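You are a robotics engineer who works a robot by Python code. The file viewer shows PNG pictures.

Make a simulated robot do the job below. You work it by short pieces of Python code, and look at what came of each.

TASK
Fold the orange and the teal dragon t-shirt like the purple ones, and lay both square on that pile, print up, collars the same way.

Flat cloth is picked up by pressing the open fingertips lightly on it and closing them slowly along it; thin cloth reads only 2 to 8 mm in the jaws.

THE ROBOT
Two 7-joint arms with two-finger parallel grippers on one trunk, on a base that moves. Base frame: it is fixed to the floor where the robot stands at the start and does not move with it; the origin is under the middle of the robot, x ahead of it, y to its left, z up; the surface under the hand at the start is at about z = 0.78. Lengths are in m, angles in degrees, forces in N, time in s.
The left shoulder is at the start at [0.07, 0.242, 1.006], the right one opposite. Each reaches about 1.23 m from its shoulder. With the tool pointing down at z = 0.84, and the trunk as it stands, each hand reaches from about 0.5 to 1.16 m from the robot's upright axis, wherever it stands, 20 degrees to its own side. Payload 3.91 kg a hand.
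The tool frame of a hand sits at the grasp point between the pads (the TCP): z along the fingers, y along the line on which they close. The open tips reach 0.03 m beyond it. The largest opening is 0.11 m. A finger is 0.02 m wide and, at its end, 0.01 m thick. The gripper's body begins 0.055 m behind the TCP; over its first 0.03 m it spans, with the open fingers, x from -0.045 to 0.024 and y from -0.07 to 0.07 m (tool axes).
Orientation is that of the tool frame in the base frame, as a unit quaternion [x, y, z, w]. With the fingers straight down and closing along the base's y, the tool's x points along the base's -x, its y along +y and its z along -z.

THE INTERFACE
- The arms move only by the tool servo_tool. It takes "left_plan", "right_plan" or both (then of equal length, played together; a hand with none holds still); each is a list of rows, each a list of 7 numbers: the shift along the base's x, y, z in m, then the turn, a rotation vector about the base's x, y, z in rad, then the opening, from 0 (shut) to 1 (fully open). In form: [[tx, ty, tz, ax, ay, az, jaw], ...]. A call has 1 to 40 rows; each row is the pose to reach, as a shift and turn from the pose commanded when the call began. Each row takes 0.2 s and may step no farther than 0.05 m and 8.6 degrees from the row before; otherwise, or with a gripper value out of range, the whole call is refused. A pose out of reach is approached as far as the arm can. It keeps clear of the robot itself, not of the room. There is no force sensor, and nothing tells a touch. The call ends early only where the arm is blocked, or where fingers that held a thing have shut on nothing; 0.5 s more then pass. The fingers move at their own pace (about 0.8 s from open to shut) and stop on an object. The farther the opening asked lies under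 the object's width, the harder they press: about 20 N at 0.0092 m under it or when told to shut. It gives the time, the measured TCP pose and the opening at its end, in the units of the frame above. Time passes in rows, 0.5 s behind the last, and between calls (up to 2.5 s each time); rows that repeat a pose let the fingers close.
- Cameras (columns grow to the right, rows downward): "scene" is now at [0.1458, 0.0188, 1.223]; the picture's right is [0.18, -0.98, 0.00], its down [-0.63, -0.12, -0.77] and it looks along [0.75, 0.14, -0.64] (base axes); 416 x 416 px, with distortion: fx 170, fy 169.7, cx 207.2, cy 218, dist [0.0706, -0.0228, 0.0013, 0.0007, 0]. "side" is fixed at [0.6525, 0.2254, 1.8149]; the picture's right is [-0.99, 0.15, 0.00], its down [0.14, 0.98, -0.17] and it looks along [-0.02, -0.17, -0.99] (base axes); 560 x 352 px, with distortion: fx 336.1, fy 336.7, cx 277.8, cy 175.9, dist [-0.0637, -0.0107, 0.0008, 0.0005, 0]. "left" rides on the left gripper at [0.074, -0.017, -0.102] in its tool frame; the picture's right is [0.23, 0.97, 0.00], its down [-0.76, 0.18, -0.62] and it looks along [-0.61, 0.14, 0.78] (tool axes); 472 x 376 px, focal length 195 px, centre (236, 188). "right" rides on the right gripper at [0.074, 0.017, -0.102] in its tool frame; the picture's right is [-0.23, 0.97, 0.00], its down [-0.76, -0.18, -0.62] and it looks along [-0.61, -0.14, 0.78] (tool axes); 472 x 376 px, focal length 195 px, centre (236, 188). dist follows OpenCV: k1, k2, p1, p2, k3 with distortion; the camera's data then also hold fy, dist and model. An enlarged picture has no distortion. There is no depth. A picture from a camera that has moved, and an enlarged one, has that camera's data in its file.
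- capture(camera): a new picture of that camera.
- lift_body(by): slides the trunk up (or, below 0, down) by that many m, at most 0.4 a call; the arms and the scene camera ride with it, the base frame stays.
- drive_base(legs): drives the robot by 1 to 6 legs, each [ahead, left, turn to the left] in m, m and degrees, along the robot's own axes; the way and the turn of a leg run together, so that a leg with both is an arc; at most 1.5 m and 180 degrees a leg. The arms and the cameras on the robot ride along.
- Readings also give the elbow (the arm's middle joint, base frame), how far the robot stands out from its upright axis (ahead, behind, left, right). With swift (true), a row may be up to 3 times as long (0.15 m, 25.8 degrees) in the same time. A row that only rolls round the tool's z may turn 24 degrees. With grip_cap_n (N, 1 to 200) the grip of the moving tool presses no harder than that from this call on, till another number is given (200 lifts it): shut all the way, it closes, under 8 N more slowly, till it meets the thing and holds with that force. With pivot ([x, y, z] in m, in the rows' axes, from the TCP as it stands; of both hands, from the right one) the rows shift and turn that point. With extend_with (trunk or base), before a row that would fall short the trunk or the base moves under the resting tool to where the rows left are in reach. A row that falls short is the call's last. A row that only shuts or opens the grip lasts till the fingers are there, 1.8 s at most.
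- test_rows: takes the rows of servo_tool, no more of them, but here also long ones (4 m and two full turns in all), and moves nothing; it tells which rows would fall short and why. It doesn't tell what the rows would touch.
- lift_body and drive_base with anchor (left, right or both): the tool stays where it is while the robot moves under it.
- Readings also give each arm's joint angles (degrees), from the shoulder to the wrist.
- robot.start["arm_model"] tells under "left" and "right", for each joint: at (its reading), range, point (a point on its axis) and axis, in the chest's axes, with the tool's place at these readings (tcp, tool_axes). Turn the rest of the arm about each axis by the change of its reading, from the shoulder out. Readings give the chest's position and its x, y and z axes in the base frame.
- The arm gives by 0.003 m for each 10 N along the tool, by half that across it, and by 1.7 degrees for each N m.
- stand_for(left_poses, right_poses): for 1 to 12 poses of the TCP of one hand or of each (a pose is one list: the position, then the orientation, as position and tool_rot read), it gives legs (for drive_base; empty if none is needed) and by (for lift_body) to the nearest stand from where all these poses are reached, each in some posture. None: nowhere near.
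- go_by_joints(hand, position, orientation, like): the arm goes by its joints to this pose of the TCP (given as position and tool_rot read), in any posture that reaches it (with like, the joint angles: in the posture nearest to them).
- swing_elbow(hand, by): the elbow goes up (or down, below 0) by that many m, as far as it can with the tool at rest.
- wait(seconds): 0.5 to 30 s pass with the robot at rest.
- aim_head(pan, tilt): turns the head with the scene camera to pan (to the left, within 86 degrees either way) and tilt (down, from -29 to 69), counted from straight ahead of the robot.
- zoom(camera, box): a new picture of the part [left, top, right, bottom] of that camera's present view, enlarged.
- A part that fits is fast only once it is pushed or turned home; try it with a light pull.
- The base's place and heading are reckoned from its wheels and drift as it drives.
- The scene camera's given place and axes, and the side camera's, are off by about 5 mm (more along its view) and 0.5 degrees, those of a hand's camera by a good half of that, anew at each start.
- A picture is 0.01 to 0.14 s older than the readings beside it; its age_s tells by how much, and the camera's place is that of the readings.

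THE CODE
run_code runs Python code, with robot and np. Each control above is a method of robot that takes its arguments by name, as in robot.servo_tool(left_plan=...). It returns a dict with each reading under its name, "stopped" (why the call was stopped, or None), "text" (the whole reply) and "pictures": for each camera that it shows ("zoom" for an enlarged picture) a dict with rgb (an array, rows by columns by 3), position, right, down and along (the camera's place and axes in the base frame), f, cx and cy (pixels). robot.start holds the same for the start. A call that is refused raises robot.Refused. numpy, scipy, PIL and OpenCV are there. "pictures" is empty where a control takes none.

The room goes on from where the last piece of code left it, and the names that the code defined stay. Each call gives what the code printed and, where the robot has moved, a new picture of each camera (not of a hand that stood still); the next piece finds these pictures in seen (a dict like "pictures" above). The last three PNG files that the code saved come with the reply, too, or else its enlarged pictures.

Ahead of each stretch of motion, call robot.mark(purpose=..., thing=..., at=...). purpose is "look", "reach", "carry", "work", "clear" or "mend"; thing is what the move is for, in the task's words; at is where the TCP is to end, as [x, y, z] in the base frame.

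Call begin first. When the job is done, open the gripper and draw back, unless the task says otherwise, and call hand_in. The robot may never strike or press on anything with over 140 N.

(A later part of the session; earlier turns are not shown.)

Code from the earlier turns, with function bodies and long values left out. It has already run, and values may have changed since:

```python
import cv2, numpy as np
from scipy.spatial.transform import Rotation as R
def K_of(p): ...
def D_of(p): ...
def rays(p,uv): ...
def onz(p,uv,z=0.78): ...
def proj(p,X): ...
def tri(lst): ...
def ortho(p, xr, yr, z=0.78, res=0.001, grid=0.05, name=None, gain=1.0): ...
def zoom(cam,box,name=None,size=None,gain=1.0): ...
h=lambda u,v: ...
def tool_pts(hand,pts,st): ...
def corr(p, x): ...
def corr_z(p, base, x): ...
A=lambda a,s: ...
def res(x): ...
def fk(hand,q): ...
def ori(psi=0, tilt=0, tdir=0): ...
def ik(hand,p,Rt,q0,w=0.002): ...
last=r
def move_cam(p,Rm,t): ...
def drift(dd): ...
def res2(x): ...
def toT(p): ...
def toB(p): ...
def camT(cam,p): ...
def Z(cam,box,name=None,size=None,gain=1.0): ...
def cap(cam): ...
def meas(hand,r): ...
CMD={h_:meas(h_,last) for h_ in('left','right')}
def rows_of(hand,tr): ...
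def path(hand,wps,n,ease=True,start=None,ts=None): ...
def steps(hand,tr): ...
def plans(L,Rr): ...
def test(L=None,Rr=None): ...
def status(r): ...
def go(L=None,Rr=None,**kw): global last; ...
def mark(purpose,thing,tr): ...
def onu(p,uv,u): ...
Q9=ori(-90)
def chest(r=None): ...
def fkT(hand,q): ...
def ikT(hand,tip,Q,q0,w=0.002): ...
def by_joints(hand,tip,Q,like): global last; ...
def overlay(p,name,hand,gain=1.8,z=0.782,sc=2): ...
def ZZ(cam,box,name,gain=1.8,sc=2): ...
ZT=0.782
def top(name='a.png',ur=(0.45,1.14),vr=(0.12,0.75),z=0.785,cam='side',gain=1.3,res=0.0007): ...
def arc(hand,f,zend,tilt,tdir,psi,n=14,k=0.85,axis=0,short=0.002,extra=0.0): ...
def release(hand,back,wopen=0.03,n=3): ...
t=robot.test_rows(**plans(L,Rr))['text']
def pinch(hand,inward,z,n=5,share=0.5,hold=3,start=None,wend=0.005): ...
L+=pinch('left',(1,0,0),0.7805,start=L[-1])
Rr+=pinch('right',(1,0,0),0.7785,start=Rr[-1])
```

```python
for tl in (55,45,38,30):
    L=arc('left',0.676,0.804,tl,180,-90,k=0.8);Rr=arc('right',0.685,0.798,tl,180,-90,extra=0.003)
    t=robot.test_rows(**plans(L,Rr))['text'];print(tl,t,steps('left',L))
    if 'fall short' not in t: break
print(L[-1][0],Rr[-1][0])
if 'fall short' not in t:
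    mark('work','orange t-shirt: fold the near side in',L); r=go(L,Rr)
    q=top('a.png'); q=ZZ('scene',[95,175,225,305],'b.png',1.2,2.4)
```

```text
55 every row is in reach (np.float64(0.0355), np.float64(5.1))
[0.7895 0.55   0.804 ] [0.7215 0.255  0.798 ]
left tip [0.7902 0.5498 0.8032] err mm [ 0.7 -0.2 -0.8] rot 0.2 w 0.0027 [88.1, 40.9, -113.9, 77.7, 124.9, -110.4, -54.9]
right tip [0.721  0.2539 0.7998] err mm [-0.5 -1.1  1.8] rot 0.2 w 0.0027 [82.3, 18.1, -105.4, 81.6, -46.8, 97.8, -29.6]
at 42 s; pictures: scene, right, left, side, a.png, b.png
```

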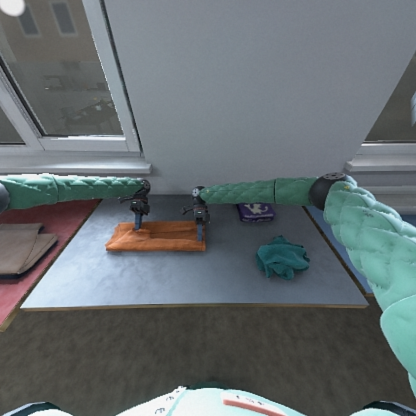

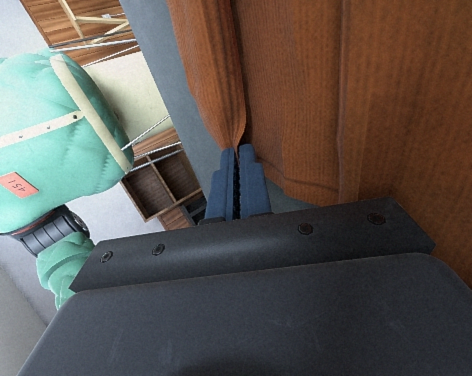

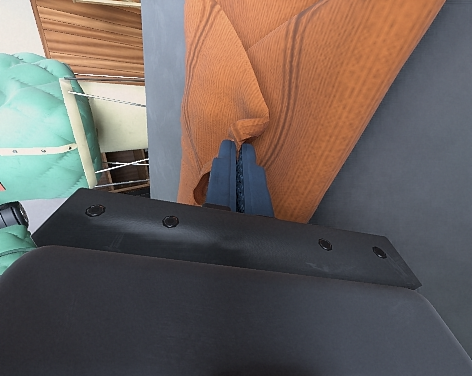

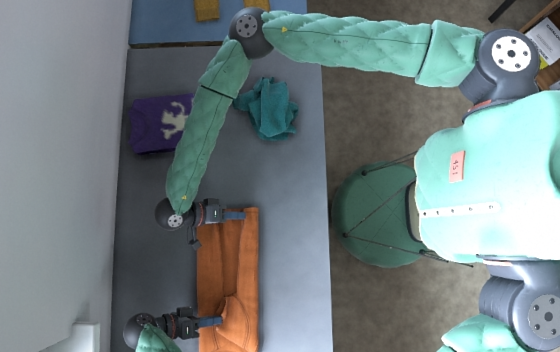

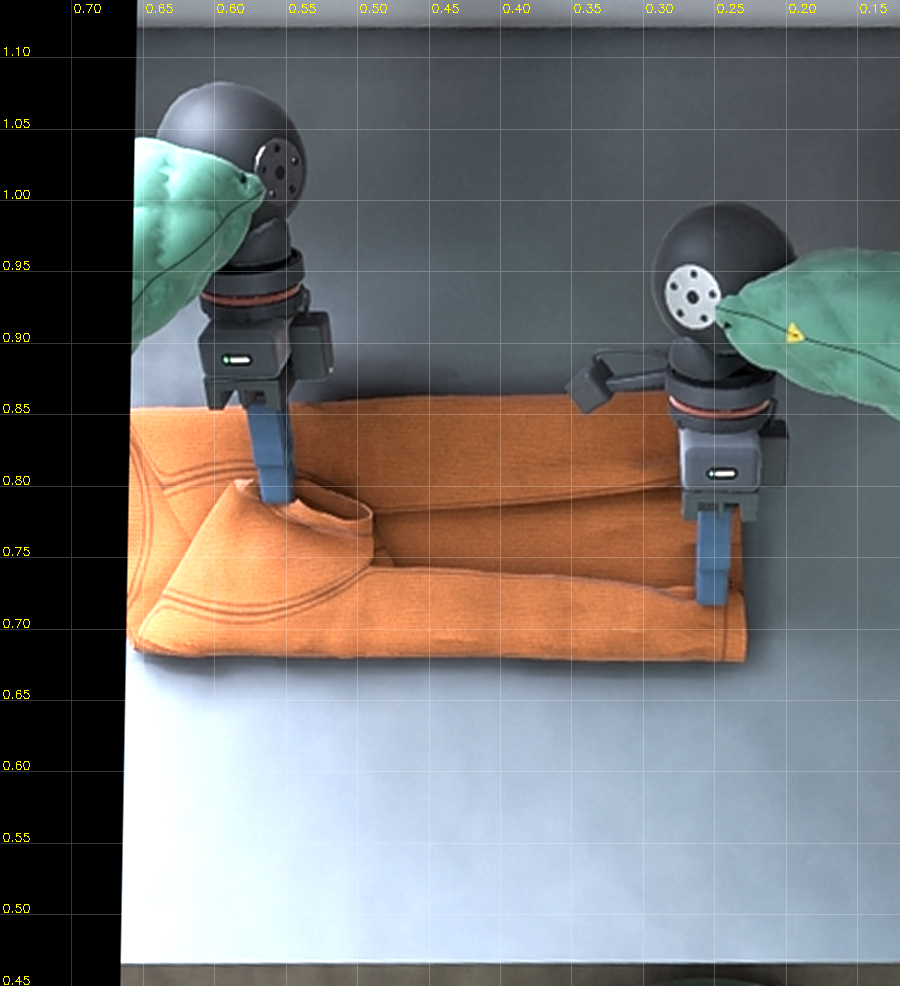

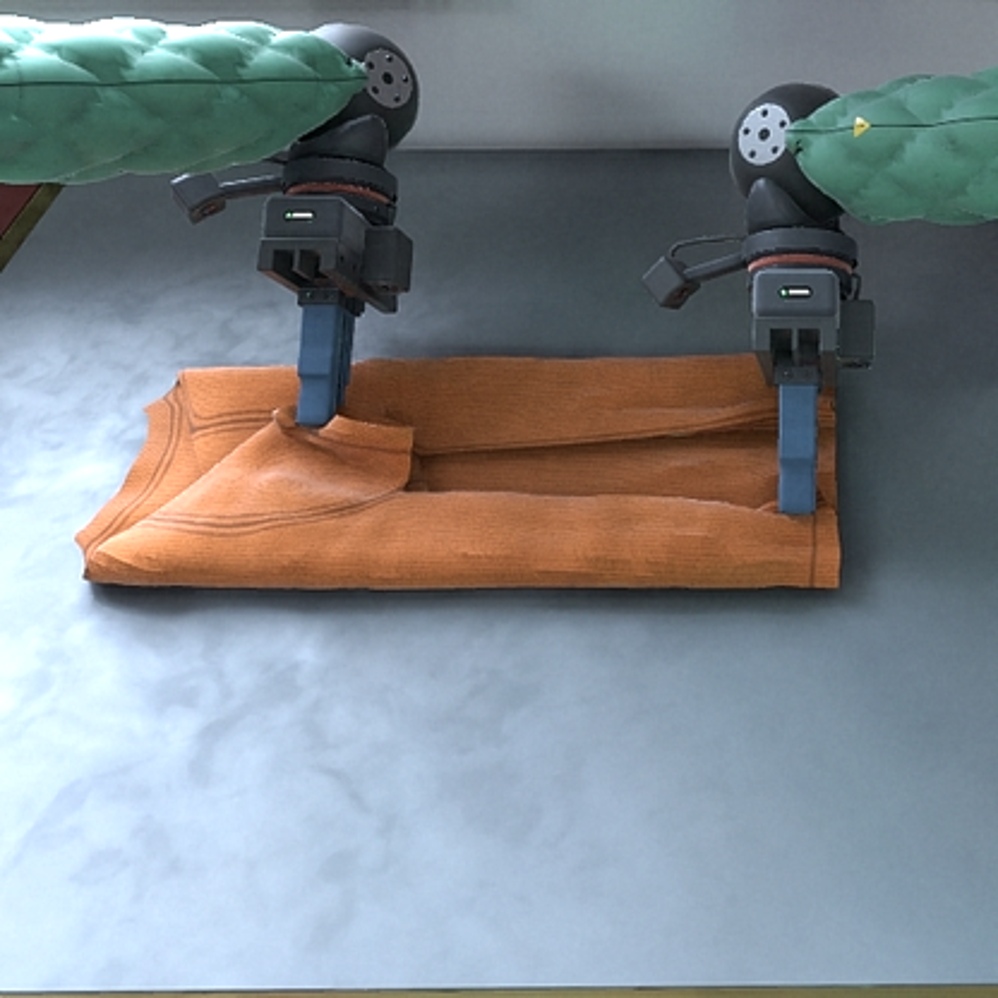

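```python
def ori2(psi,out,outdir,lean,leandir):
    # body tipped outward by out (fingers point toward outdir), and leaned about the closing axis (fingers point toward leandir)
    d=np.radians(outdir); ax=np.array([np.sin(d),-np.cos(d),0])
    return R.from_rotvec(ax*np.radians(out))*ori(psi,lean,leandir)
def quick(Lw,Rw):
    print(robot.test_rows(left_plan=rows_of('left',Lw),right_plan=rows_of('right',Rw))['text'])
for out,lL,lR in [(0,0,0),(5,0,0),(8,0,0),(5,30,0),(5,30,30),(8,30,20),(5,40,20)]:
    print(out,lL,lR,end=': ')
    QL=ori2(-90,out,180,lL,-90);QR=ori2(-90,out,0,lR,-90)
    quick([((0.86,0.62,0.85),QL,0.034),((0.83,0.632,0.79),QL,0.01)],[((0.66,0.5,0.85),ori(-90),0.034),((0.66,0.632,0.83),QR,0.034),((0.71,0.632,0.79),QR,0.01)][0:3:2])
```

```text
0 0 0: every row is in reach
5 0 0: every row is in reach
8 0 0: every row is in reach
5 30 0: every row is in reach
5 30 30: right hand would fall short: row 2 (row 2: the arm would meet the robot's body; short by 0.041 m and 7.0 degrees; no clear posture reaches the last pose from here; it does with the base 0.071 m ahead and 0.071 to the left; it does with the tool turned by [9.0, -10.0, 6.0] degrees about the base axes; with extend_with the robot looks for a place from which the rows are in reach)
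8 30 20: every row is in reach
5 40 20: every row is in reach
at 42 s; pictures: scene, side
```

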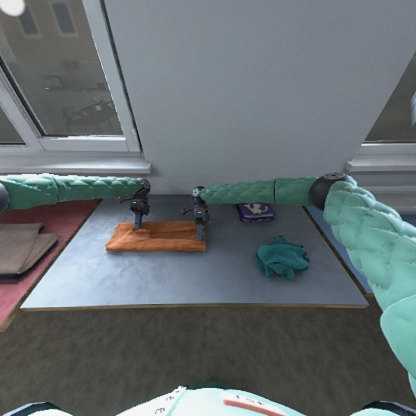

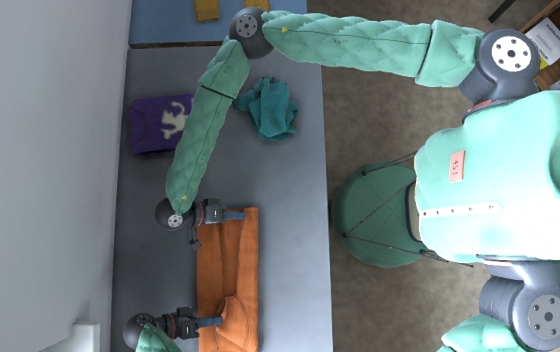

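```python
pL,QL,_=CMD['left'];pR,QR,_=CMD['right']
L=path('left',[(pL+[0.005,0,0],QL,0.0)],3);Rr=path('right',[(pR+[0.017,0,0],QR,0.0)],3)
pL=L[-1][0];pR=Rr[-1][0]
L+=[(pL+[0,0,0.002],QL,0.016),(pL+[0.002,0,0.004],QL,0.018)]
Rr+=[(pR+[0,0,0.002],QR,0.016),(pR+[0.002,0,0.004],QR,0.018)]
L+=path('left',[(pL+[0.035,0,0.003],ori(-90,47,180),0.018),(pL+[0.06,0.02,0.045],ori(-90,25,180),0.03)],7,start=L[-1])
Rr+=path('right',[(pR+[0.035,0,0.003],ori(-90,47,180),0.018),(pR+[0.04,0.03,0.05],ori(-90,25,180),0.03)],7,start=Rr[-1])
t=robot.test_rows(**plans(L,Rr))['text'];print(t,steps('left',L),max((p-Q.apply([0,0,0.22]))[0] for p,Q,w in L)+0.047)
if 'fall short' not in t:
    mark('clear','orange t-shirt, near side',L); r=go(L,Rr)
    q=top('a.png'); q=ZZ('scene',[95,175,225,305],'b.png',1.2,2.4); q=top('c.png',cam='scene',z=0.788)
```

```text
every row is in reach (np.float64(0.0146), np.float64(5.7)) 1.0376009173941587
left tip [0.8548 0.5695 0.8494] err mm [ 0.3 -0.5  0.4] rot 0.3 w 0.0286 [95.9, 46.9, -111.8, 85.9, 110.2, -92.6, -54.6]
right tip [0.7776 0.284  0.8502] err mm [-0.9 -1.   2.2] rot 0.4 w 0.0306 [92.5, 17.9, -106.2, 89.3, -64.1, 83.8, -23.6]
at 45 s; pictures: scene, right, left, side, a.png, b.png, c.png
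```

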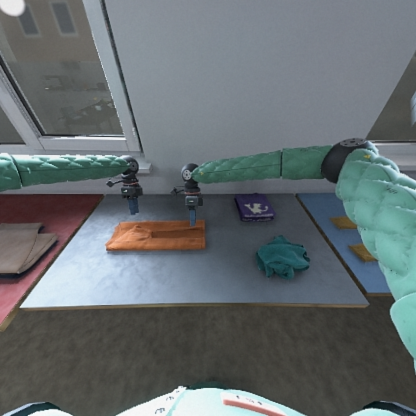

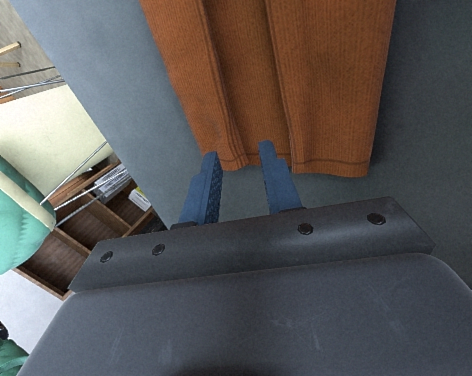

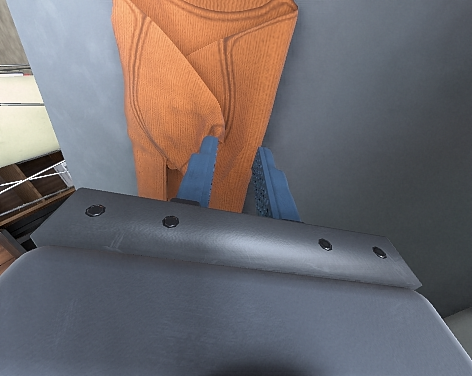

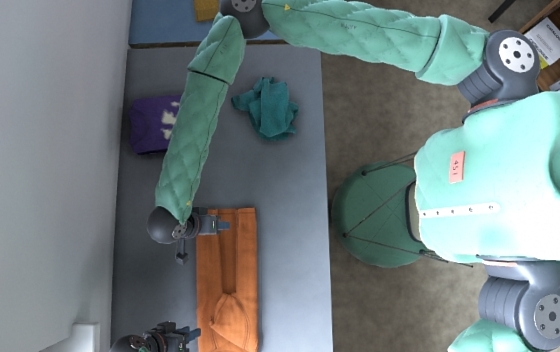

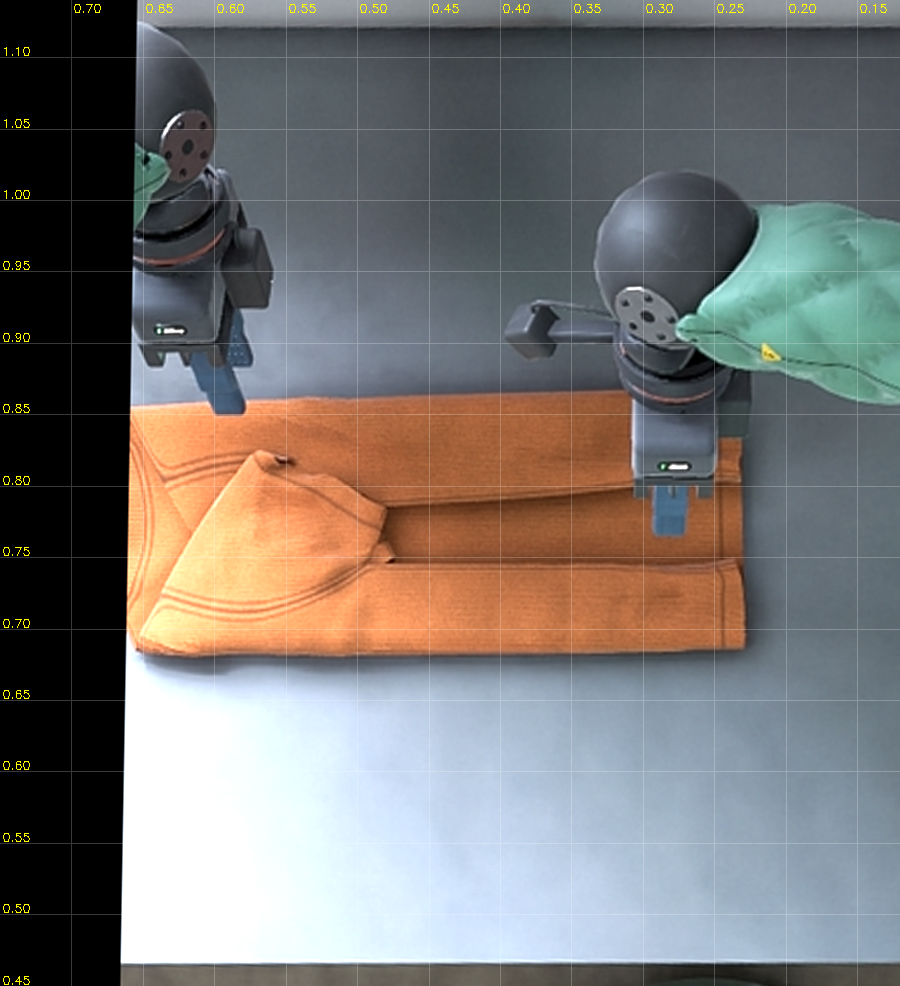

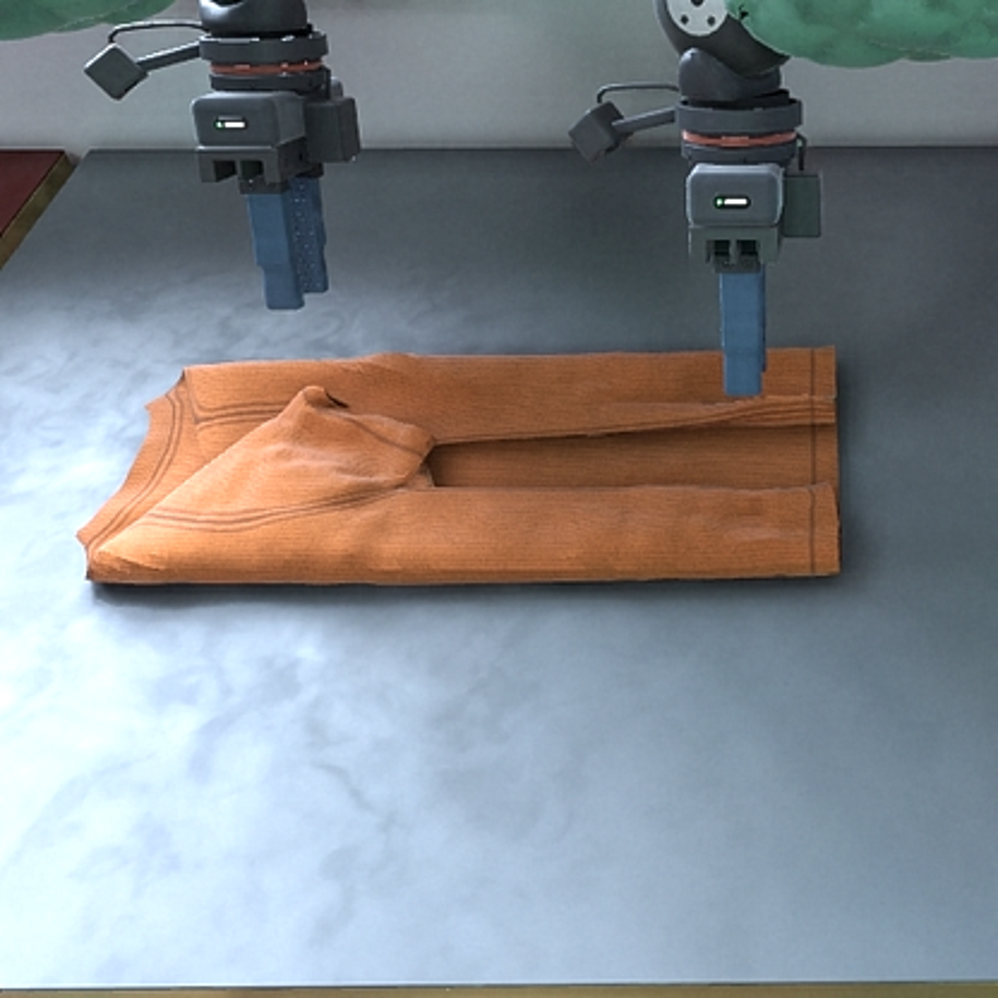

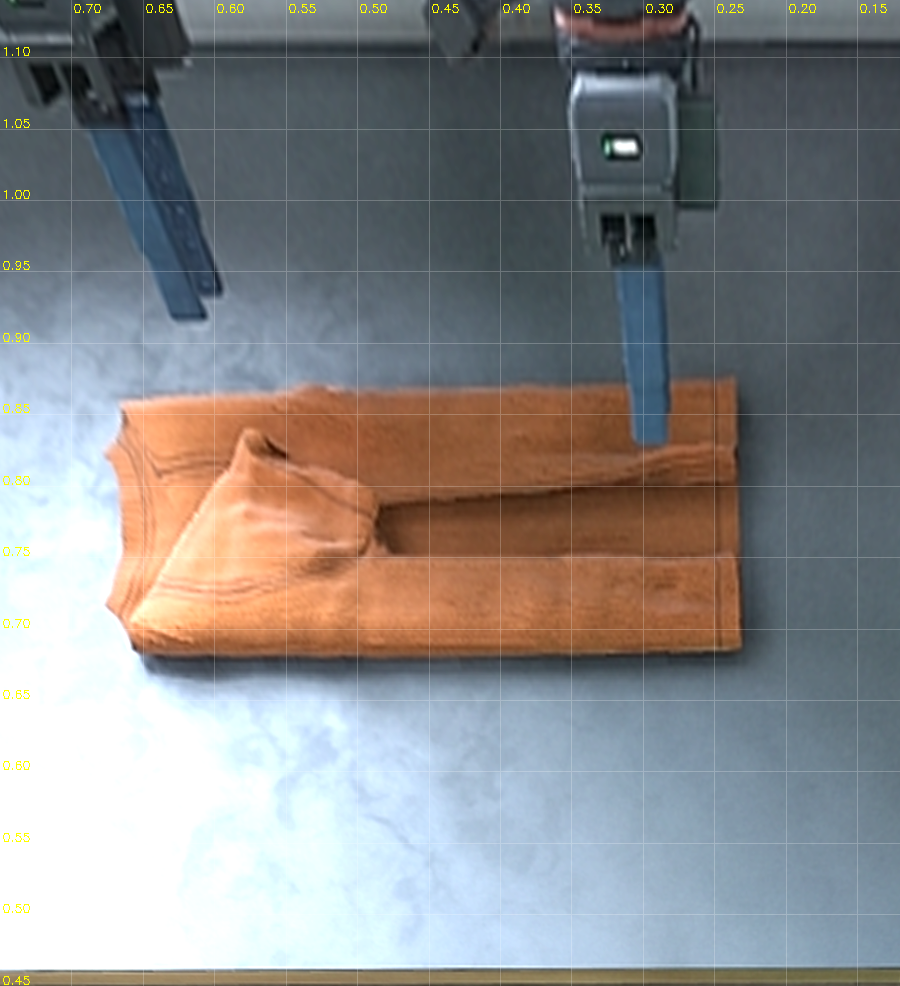

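```python
from scipy.spatial import cKDTree
def boxpts(x,y,z,d=0.008):
    g=[np.linspace(a,b,max(2,int((b-a)/d)+1)) for a,b in(x,y,z)]
    return np.stack(np.meshgrid(*g),-1).reshape(-1,3)
def hand_pts(hand,tip,Q,w):
    s=-1 if hand=='left' else 1
    P_=[boxpts((-.03,.026),(-.059,.059),(-.13,-.075)),boxpts((-.047,-.03),(-.03,.03),(-.128,-.083)),boxpts((.055,.098),(s*.017-.02,s*.017+.02),(-.16,-.115)),boxpts((.03,.06),(s*.01-.008,s*.01+.008),(-.17,-.145))]
    for g in(1,-1): P_+=[boxpts((-.011,.011),tuple(sorted((g*w/2,g*(w/2+.011)))),(-.03,0),0.005),boxpts((-.012,.012),tuple(sorted((g*w/2,g*(w/2+.018)))),(-.09,-.03))]
    P_=np.vstack(P_); return np.array(tip)+Q.apply(P_)
def arm_sph(hand,tip,Q,q):
    _,_,pts=fkT(hand,q); wr=np.array(tip)-Q.apply([0,0,0.22]); el=pts[3]; sh=pts[1]
    d=(pts[4]-pts[5]); d/=np.linalg.norm(d)
    Sx=[(wr,0.049),(np.array(tip)-Q.apply([0,0,0.15]),0.038)]+[(wr+d*s,min(0.057,0.04+0.15*s)) for s in np.arange(0.04,0.5,0.03)]+[(el,0.075)]+[(sh+(el-sh)*s,0.075) for s in np.linspace(0.2,0.9,8)]
    return np.array([c for c,r_ in Sx]),np.array([r_ for c,r_ in Sx])
def clear(L=None,Rr=None,every=1,verbose=False):
    n=max(len(L or []),len(Rr or [])); tr={'left':L or [CMD['left']],'right':Rr or [CMD['right']]}
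    q={h_:np.array(last[h_+'_joint angles']) for h_ in tr}; best=(9,0,''); low=9; wall=9; sill=9; ike=0
    for i in sorted(set(list(range(0,n,every))+[n-1])):
        G={}
        for h_ in tr:
            p,Q,w=tr[h_][min(i,len(tr[h_])-1)]; q[h_],e,er=ikT(h_,p,Q,q[h_]); ike=max(ike,e)
            P_=hand_pts(h_,p,Q,max(w,0.004)); c,r_=arm_sph(h_,p,Q,q[h_]); G[h_]=(P_,c,r_)
            body=P_[np.linalg.norm(P_-p,axis=1)>0.07]
            low=min(low,body[:,2].min()-ZT,(c[:,2]-r_).min()-ZT); wall=min(wall,1.126-max(P_[:,0].max(),(c[:,0]+r_).max()))
            for X,rr in((P_,0),(c,r_)):
                dd=np.maximum(np.maximum(np.array([1.066,0.52,0.945])-X,X-np.array([1.3,2,0.982])),0); sill=min(sill,(np.linalg.norm(dd,axis=1)-rr).min())
        (Pa,ca,ra),(Pb,cb,rb)=G['left'],G['right']
        ds={'hand-hand':cKDTree(Pa).query(Pb)[0].min(),'Lhand-Rarm':(cKDTree(Pa).query(cb)[0]-rb).min(),'Rhand-Larm':(cKDTree(Pb).query(ca)[0]-ra).min(),'arm-arm':(np.linalg.norm(ca[:,None]-cb[None],axis=2)-ra[:,None]-rb[None]).min()}
        k=min(ds,key=ds.get)
        if verbose: print(i,k,round(ds[k],3),q['left'].round(0),q['right'].round(0))
        if ds[k]<best[0]: best=(round(ds[k],3),i,k)
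    print('gap',best,'body over table %.3f wall %.3f sill %.3f ik err %.3f'%(low,wall,sill,ike),'q end',q['left'].round(0),q['right'].round(0))
    return best[0]
def oriv(lean,leandir,tilt,tdir=90,psi=0):
    d=np.radians(tdir); ax=np.array([np.sin(d),-np.cos(d),0])
    return R.from_rotvec(ax*np.radians(tilt))*ori(psi,lean,leandir)
QLs=oriv(14,180,0);QRs=oriv(12,0,0)
L=path('left',[((0.855,0.63,0.85),ori(-35,18,180),0.04),((0.841,0.654,0.812),QLs,0.04)],17)
Rr=path('right',[((0.69,0.48,0.87),ori(-35,5,0),0.04),((0.700,0.654,0.812),QRs,0.04)],17)
clear(L,Rr,2,True);test(L,Rr)
```

```text
0 hand-hand 0.133 [  96.   47. -112.   85.  110.  -92.  -52.] [  92.   17. -106.   90.  -66.   83.  -26.]
2 hand-hand 0.129 [  96.   48. -113.   85.  110.  -91.  -45.] [  94.   16. -106.   93.  -69.   82.  -28.]
4 hand-hand 0.133 [  97.   49. -114.   85.  109.  -90.  -35.] [  95.   13. -106.   96.  -74.   80.  -32.]
6 hand-hand 0.147 [  98.   50. -115.   86.  109.  -88.  -23.] [  96.    9. -106.   99.  -80.   78.  -37.]
8 hand-hand 0.142 [  99.   51. -116.   87.  107.  -87.  -10.] [  97.    4. -106.   99.  -87.   76.  -43.]
10 hand-hand 0.108 [ 100.   52. -117.   88.  107.  -85.    3.] [  97.   -2. -106.   96.  -91.   74.  -52.]
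12 hand-hand 0.067 [ 100.   53. -118.   89.  106.  -83.   15.] [  96.   -8. -107.   90.  -93.   74.  -64.]
14 hand-hand 0.054 [ 100.   54. -119.   89.  105.  -81.   24.] [  95.  -14. -108.   83.  -94.   73.  -74.]
16 arm-arm 0.046 [ 100.   54. -120.   90.  104.  -79.   31.] [  93.  -19. -110.   77.  -95.   72.  -83.]
gap (np.float64(0.046), 16, 'arm-arm') body over table 0.089 wall 0.131 sill 0.088 ik err 0.000 q end [ 100.   54. -120.   90.  104.  -79.   31.] [  93.  -19. -110.   77.  -95.   72.  -83.]
steps L 17 (np.float64(0.0079), np.float64(7.2))
steps R 17 (np.float64(0.0308), np.float64(7.8))
every row is in reach
at 45 s; pictures: scene, side
```

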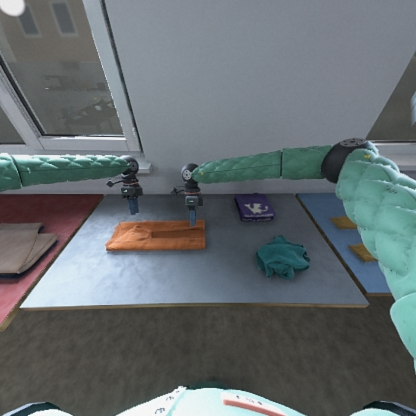

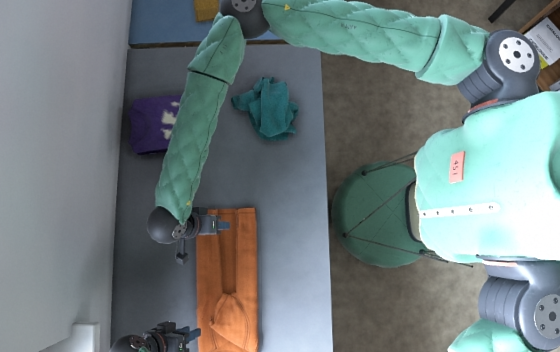

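```python
def half_fold(p0,vend,zend,H,lean,leandir,tilt,n=20,uend=None):
    out=[];p0=np.array(p0,float);c=(p0[1]+vend)/2;r0=p0[1]-c
    for i in range(1,n+1):
        s=i/n; s=s-0.3*np.sin(2*np.pi*s)/(2*np.pi); ph=np.pi*s
        q=p0.copy(); q[1]=c+r0*(0.6*np.cos(ph)+0.4*(1-2*s)); q[2]=ZT+(zend-ZT)*s+H*np.sin(ph)
        if uend is not None: q[0]+= (uend-p0[0])*s
        out.append((q,oriv(lean,leandir,tilt*min(1,s*1.15),90),0.0))
    return out
L2=half_fold((0.841,0.637,0.782),0.259,0.808,0.115,14,180,55,uend=0.853);R2=half_fold((0.70,0.637,0.782),0.259,0.808,0.115,12,0,55,uend=0.712)
clear(L+L2,Rr+R2,3,True);test(L+L2,Rr+R2)
```

```text
0 hand-hand 0.133 [  96.   47. -112.   85.  110.  -92.  -52.] [  92.   17. -106.   90.  -66.   83.  -26.]
3 hand-hand 0.127 [  96.   48. -113.   85.  110.  -91.  -40.] [  94.   14. -106.   95.  -71.   81.  -30.]
6 hand-hand 0.147 [  98.   50. -115.   86.  109.  -88.  -23.] [  96.    9. -106.   99.  -80.   78.  -37.]
9 hand-hand 0.125 [ 100.   51. -117.   87.  107.  -86.   -3.] [  97.    1. -106.   99.  -90.   74.  -47.]
12 hand-hand 0.067 [ 100.   53. -118.   89.  106.  -83.   15.] [  96.   -8. -107.   90.  -93.   74.  -64.]
15 hand-hand 0.055 [ 100.   54. -120.   90.  104.  -80.   28.] [  94.  -16. -109.   80.  -94.   72.  -78.]
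18 hand-hand 0.053 [ 100.   51. -121.   92.  101.  -80.   37.] [  93.  -14. -110.   83.  -98.   67.  -79.]
21 hand-hand 0.053 [ 104.   46. -122.   94.   99.  -86.   45.] [  95.   -5. -107.   93. -101.   62.  -76.]
24 hand-hand 0.053 [ 107.   37. -123.   95.   99.  -94.   55.] [  95.    7. -104.  105. -107.   55.  -72.]
27 hand-hand 0.053 [ 107.   25. -124.   91.  101. -101.   64.] [  92.   23. -102.  116. -114.   46.  -72.]
30 hand-hand 0.053 [ 103.   12. -126.   84.  102. -108.   70.] [  86.   36. -103.  121. -120.   33.  -76.]
33 hand-hand 0.053 [  99.    4. -129.   77.  101. -112.   72.] [  81.   42. -105.  121. -122.   21.  -81.]
36 hand-hand 0.053 [  96.    1. -129.   72.  101. -111.   72.] [  80.   44. -107.  120. -122.   17.  -84.]
gap (np.float64(0.053), 18, 'hand-hand') body over table 0.015 wall 0.131 sill 0.088 ik err 0.000 q end [  96.    1. -129.   72.  101. -111.   72.] [  80.   44. -107.  120. -122.   17.  -84.]
steps L 37 (np.float64(0.0347), np.float64(7.2))
steps R 37 (np.float64(0.0347), np.float64(7.8))
every row is in reach
at 45 s; pictures: scene, side
```

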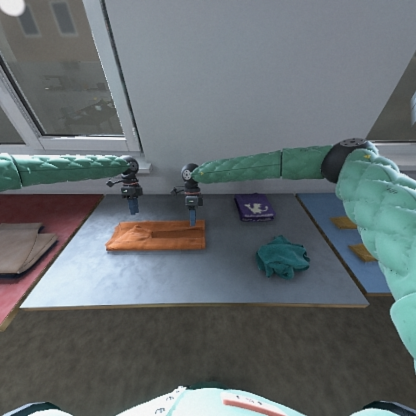

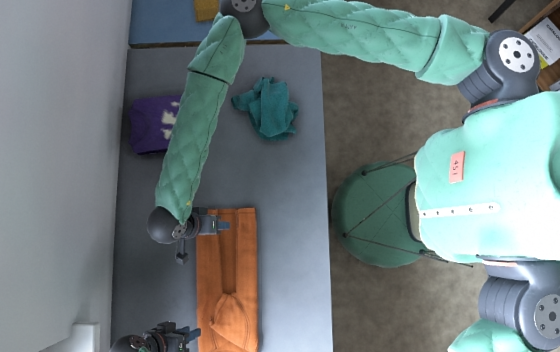

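```python
mark('reach','orange t-shirt, shoulder corners',L); r=go(L,Rr)
overlay(Z('left',[140,60,350,228]),'b.png','left',1.2,z=0.784);overlay(Z('right',[140,60,350,228]),'c.png','right',1.2,z=0.784)
```

```text
left tip [0.8413 0.654  0.8118] err mm [ 0.3  0.  -0.2] rot 0.2 w 0.0408 [100.5, 54.4, -120.3, 91.4, 103.3, -79.8, 32.4]
right tip [0.699  0.6536 0.8141] err mm [-1.  -0.4  2.1] rot 0.1 w 0.0405 [93.4, -17.9, -108.7, 78.5, -95.8, 72.6, -81.3]
at 49 s; pictures: scene, right, left, side, b.png, c.png
```

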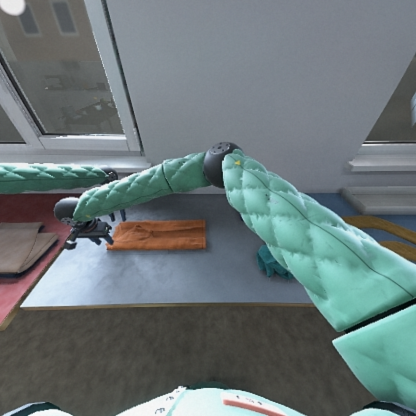

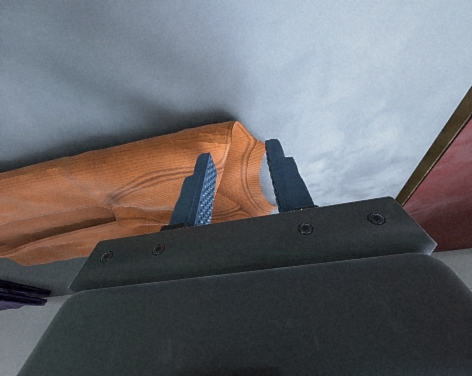

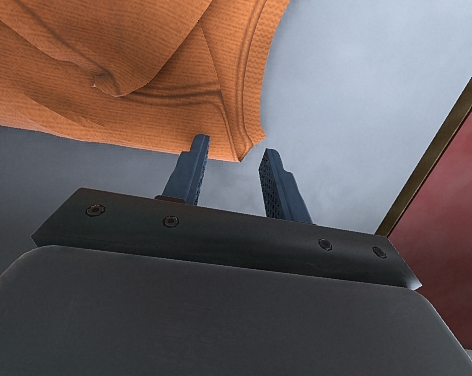

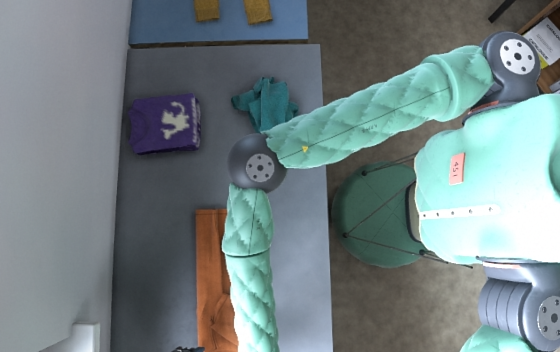

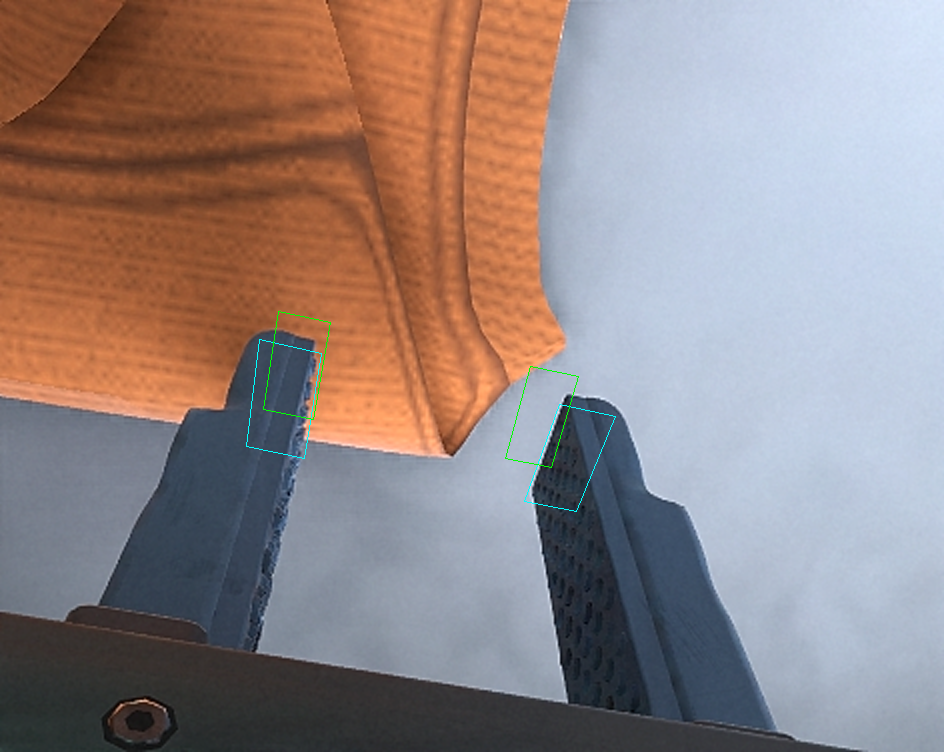

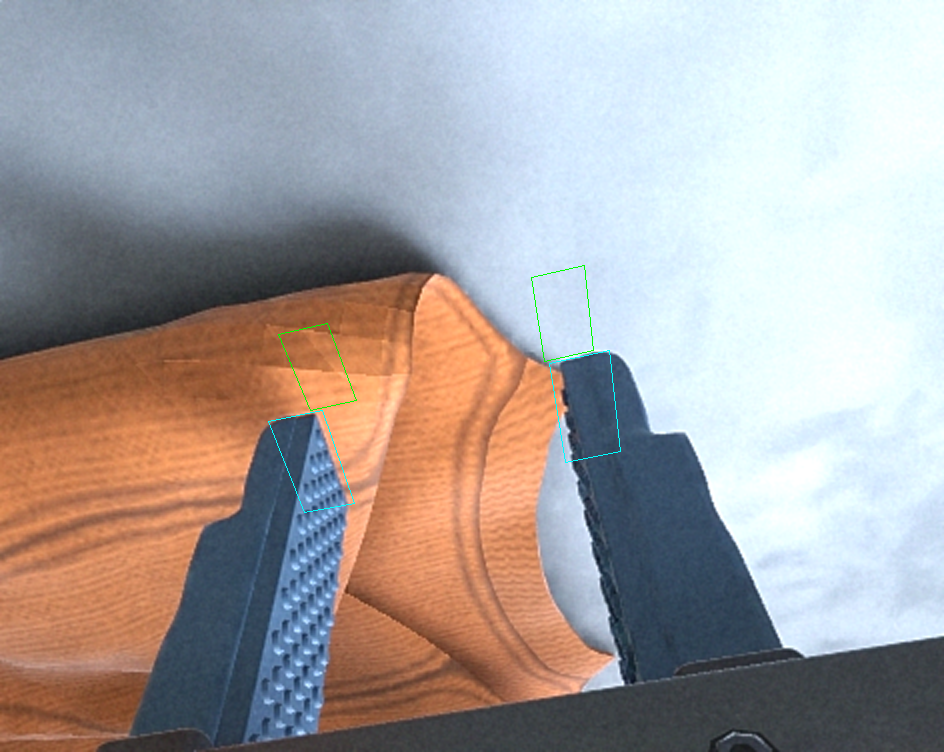

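```python
L=path('left',[((0.841,0.652,0.782),QLs,0.044)],4);Rr=path('right',[((0.701,0.651,0.780),QRs,0.046)],4)
L+=pinch('left',(0,-1,0),0.782,start=L[-1],n=6,wend=0.007);Rr+=pinch('right',(0,-1,0),0.780,start=Rr[-1],n=6,wend=0.007)
r=go(L,Rr)
a=ZZ('left',[140,60,350,228],'b.png',1.2);b=ZZ('right',[140,60,350,228],'c.png',1.2)
```

```text
left tip [0.8419 0.6331 0.7857] err mm [ 0.9 -0.4  3.7] rot 0.2 w 0.0054 [98.6, 52.6, -120.7, 91.1, 103.0, -77.1, 33.6]
right tip [0.7005 0.6307 0.7848] err mm [-0.5 -0.8  4.8] rot 0.3 w 0.0065 [92.1, -16.2, -110.7, 80.4, -97.7, 70.9, -80.3]
at 57 s; pictures: scene, right, left, side, b.png, c.png
```

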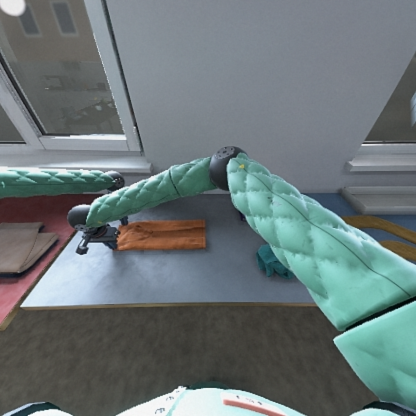

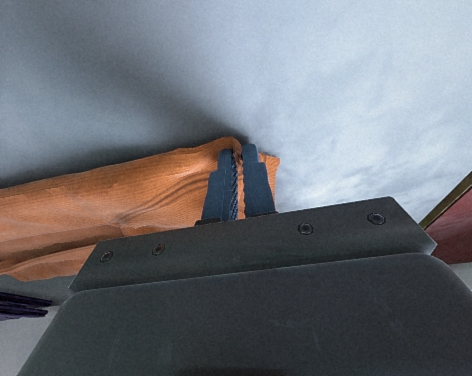

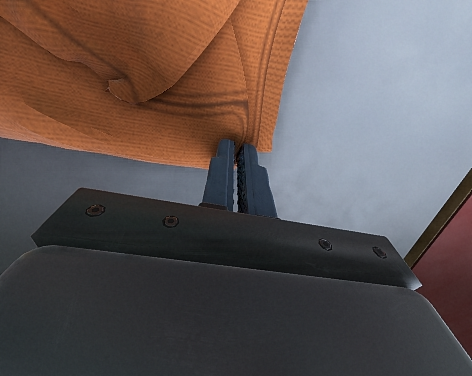

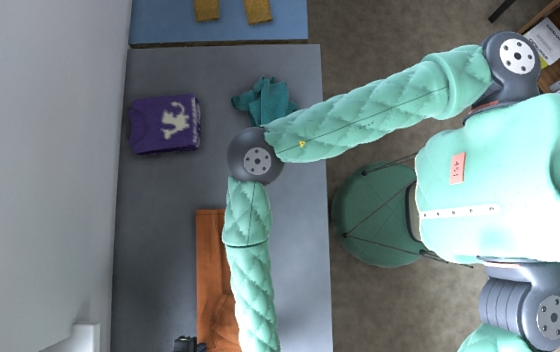

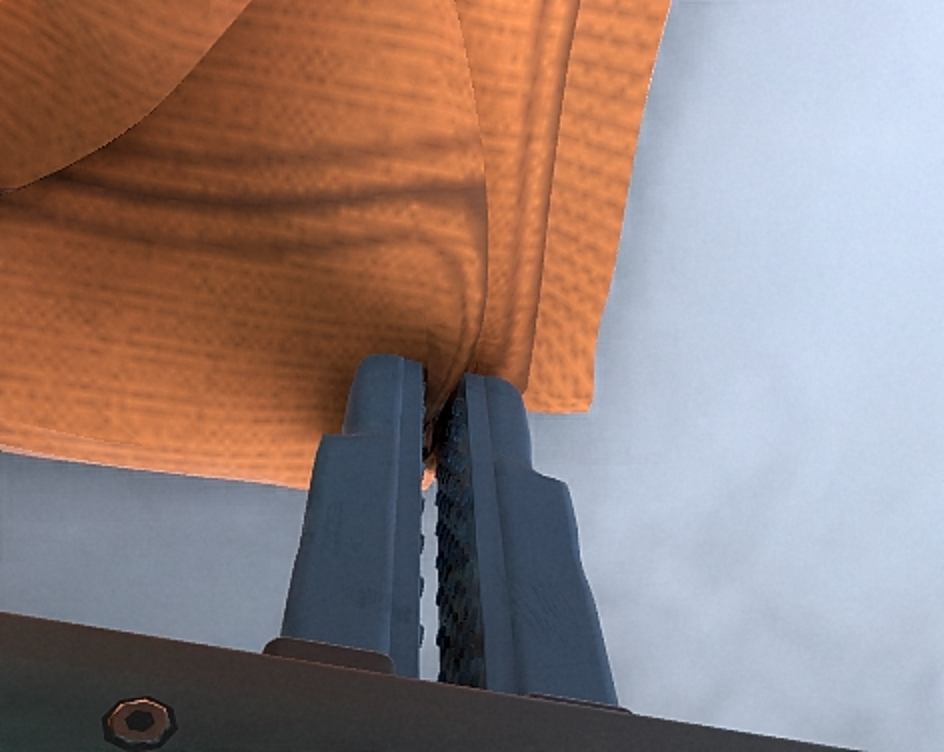

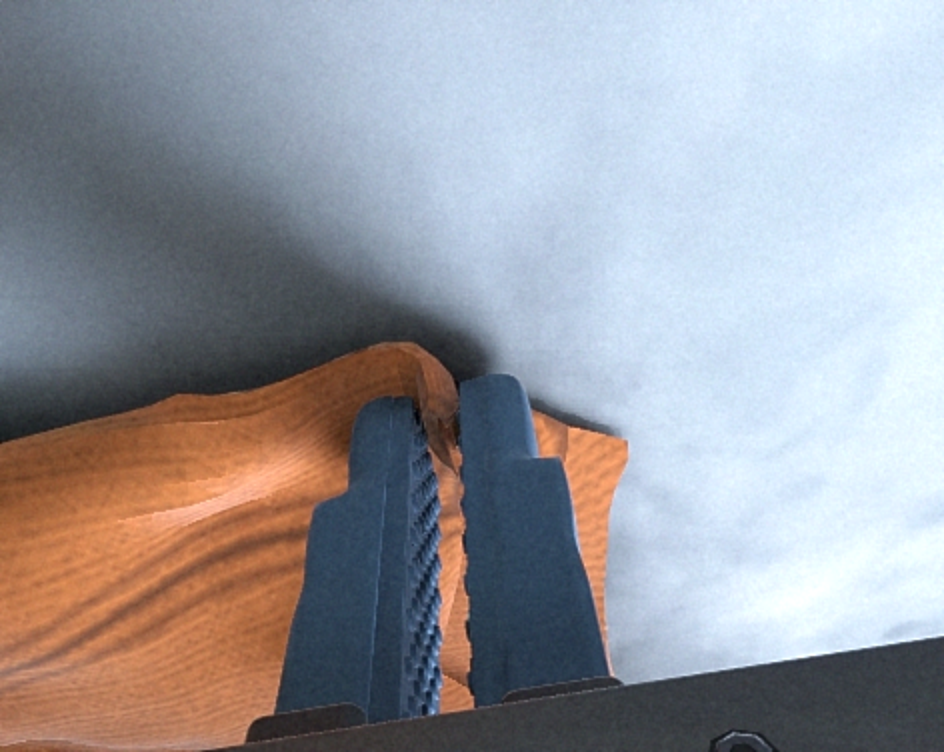

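```python
q=top('a.png')
L2=half_fold(CMD['left'][0],0.265,0.808,0.115,14,180,50,uend=0.851);R2=half_fold(CMD['right'][0],0.265,0.806,0.115,12,0,50,uend=0.711)
mark('work','orange t-shirt: fold the collar half onto the hem half',L2)
r=go(L2[:13],R2[:13])
a=ZZ('scene',[110,165,240,295],'b.png',1.2,2.4);b=ZZ('side',[160,190,320,340],'c.png',1.2)
```

```text
left tip [0.8481 0.3604 0.8949] err mm [ 0.2  0.7 -0.4] rot 0.3 w 0.0027 [105.4, 18.8, -124.2, 89.5, 101.9, -103.1, 68.3]
right tip [0.7067 0.359  0.8959] err mm [-1.2 -0.2  2. ] rot 0.2 w 0.0034 [89.8, 30.2, -102.6, 121.1, -117.5, 41.7, -73.3]
at 61 s; pictures: scene, right, left, side, a.png, b.png, c.png
```

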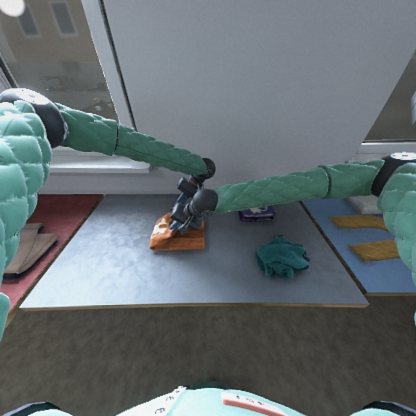

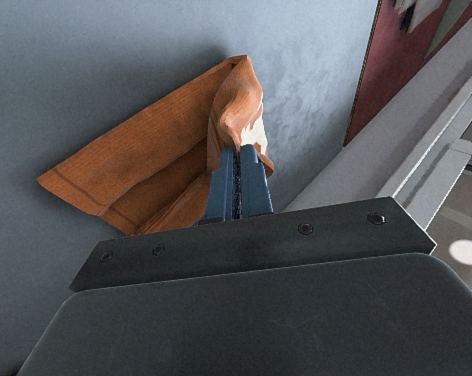

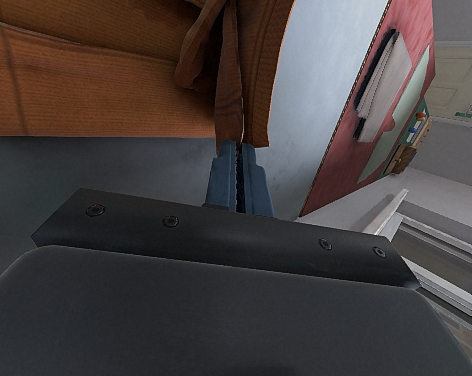

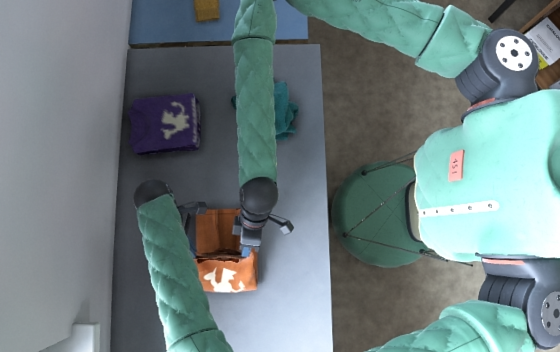

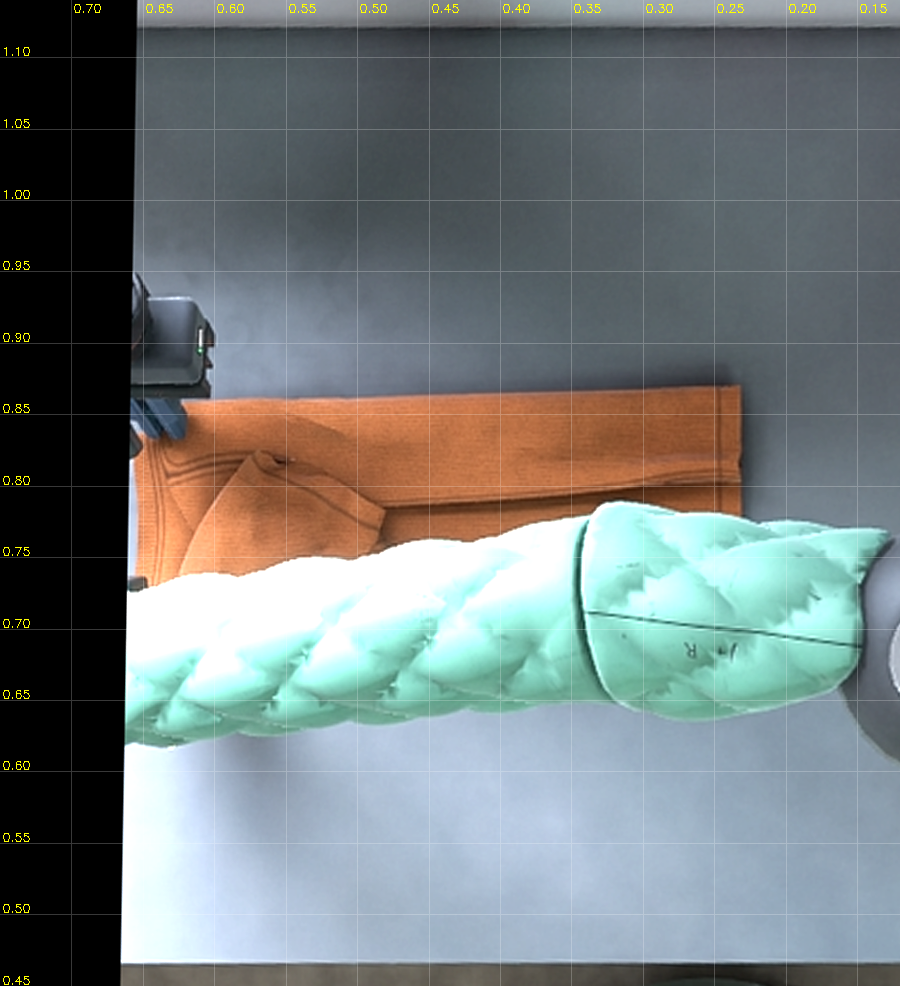

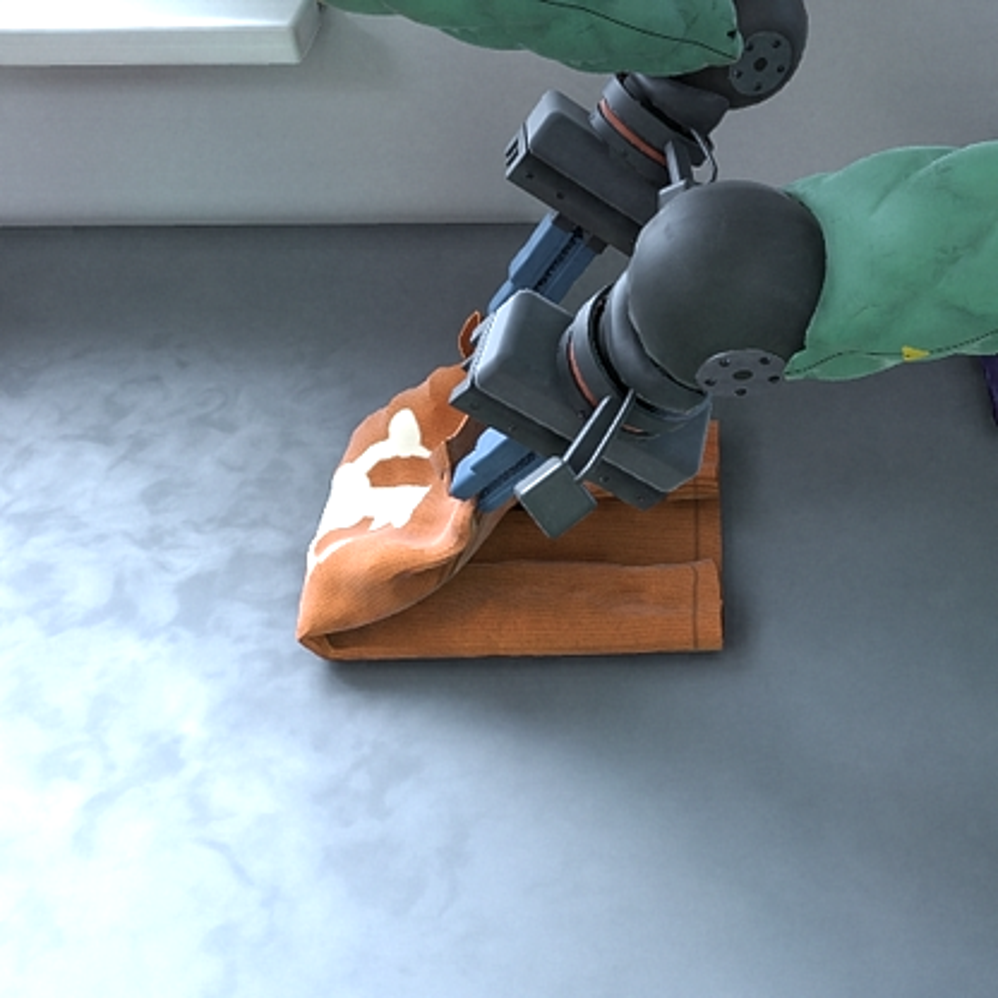

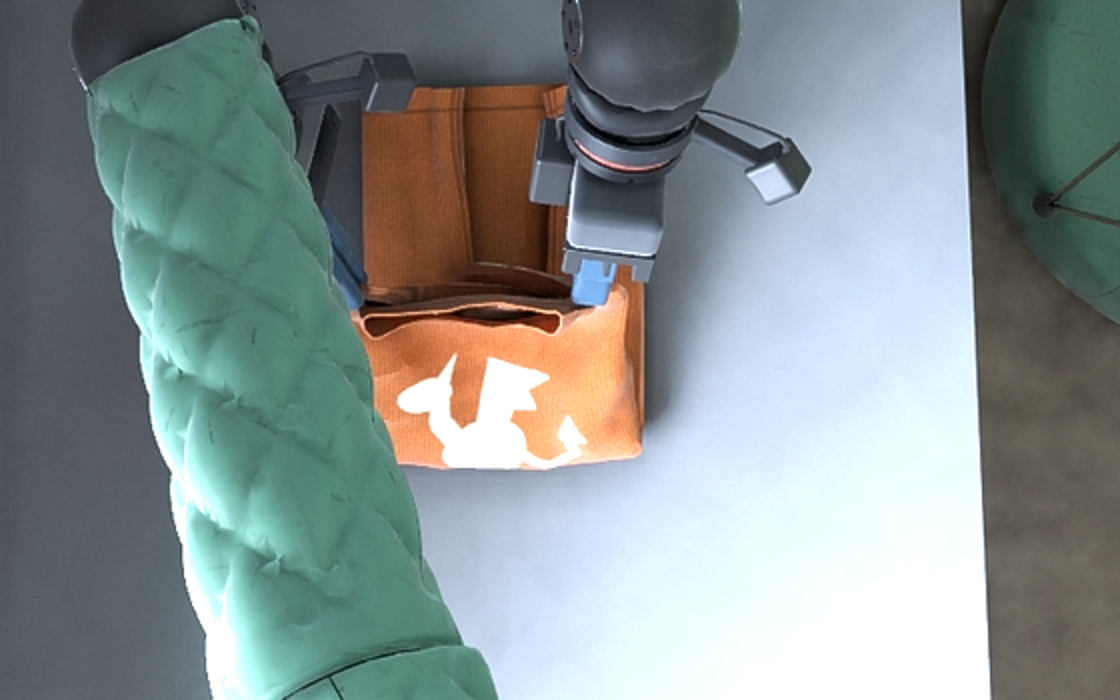

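```python
r=go(L2[13:],R2[13:])
q=top('a.png',vr=(0.1,0.6),ur=(0.6,1.0),z=0.795,res=0.0005)
a=ZZ('scene',[130,185,230,285],'b.png',1.2,2.4);b=ZZ('left',[120,0,360,192],'c.png',1.6)
```

```text
left tip [0.851  0.2655 0.8076] err mm [-0.   0.5 -0.4] rot 0.3 w 0.0027 [97.0, 4.6, -127.4, 76.8, 101.4, -107.3, 72.6]
right tip [0.7103 0.2642 0.8083] err mm [-0.7 -0.8  2.3] rot 0.3 w 0.0034 [79.9, 42.8, -105.6, 121.4, -123.6, 25.0, -81.7]
at 63 s; pictures: scene, right, left, side, a.png, b.png, c.png
```

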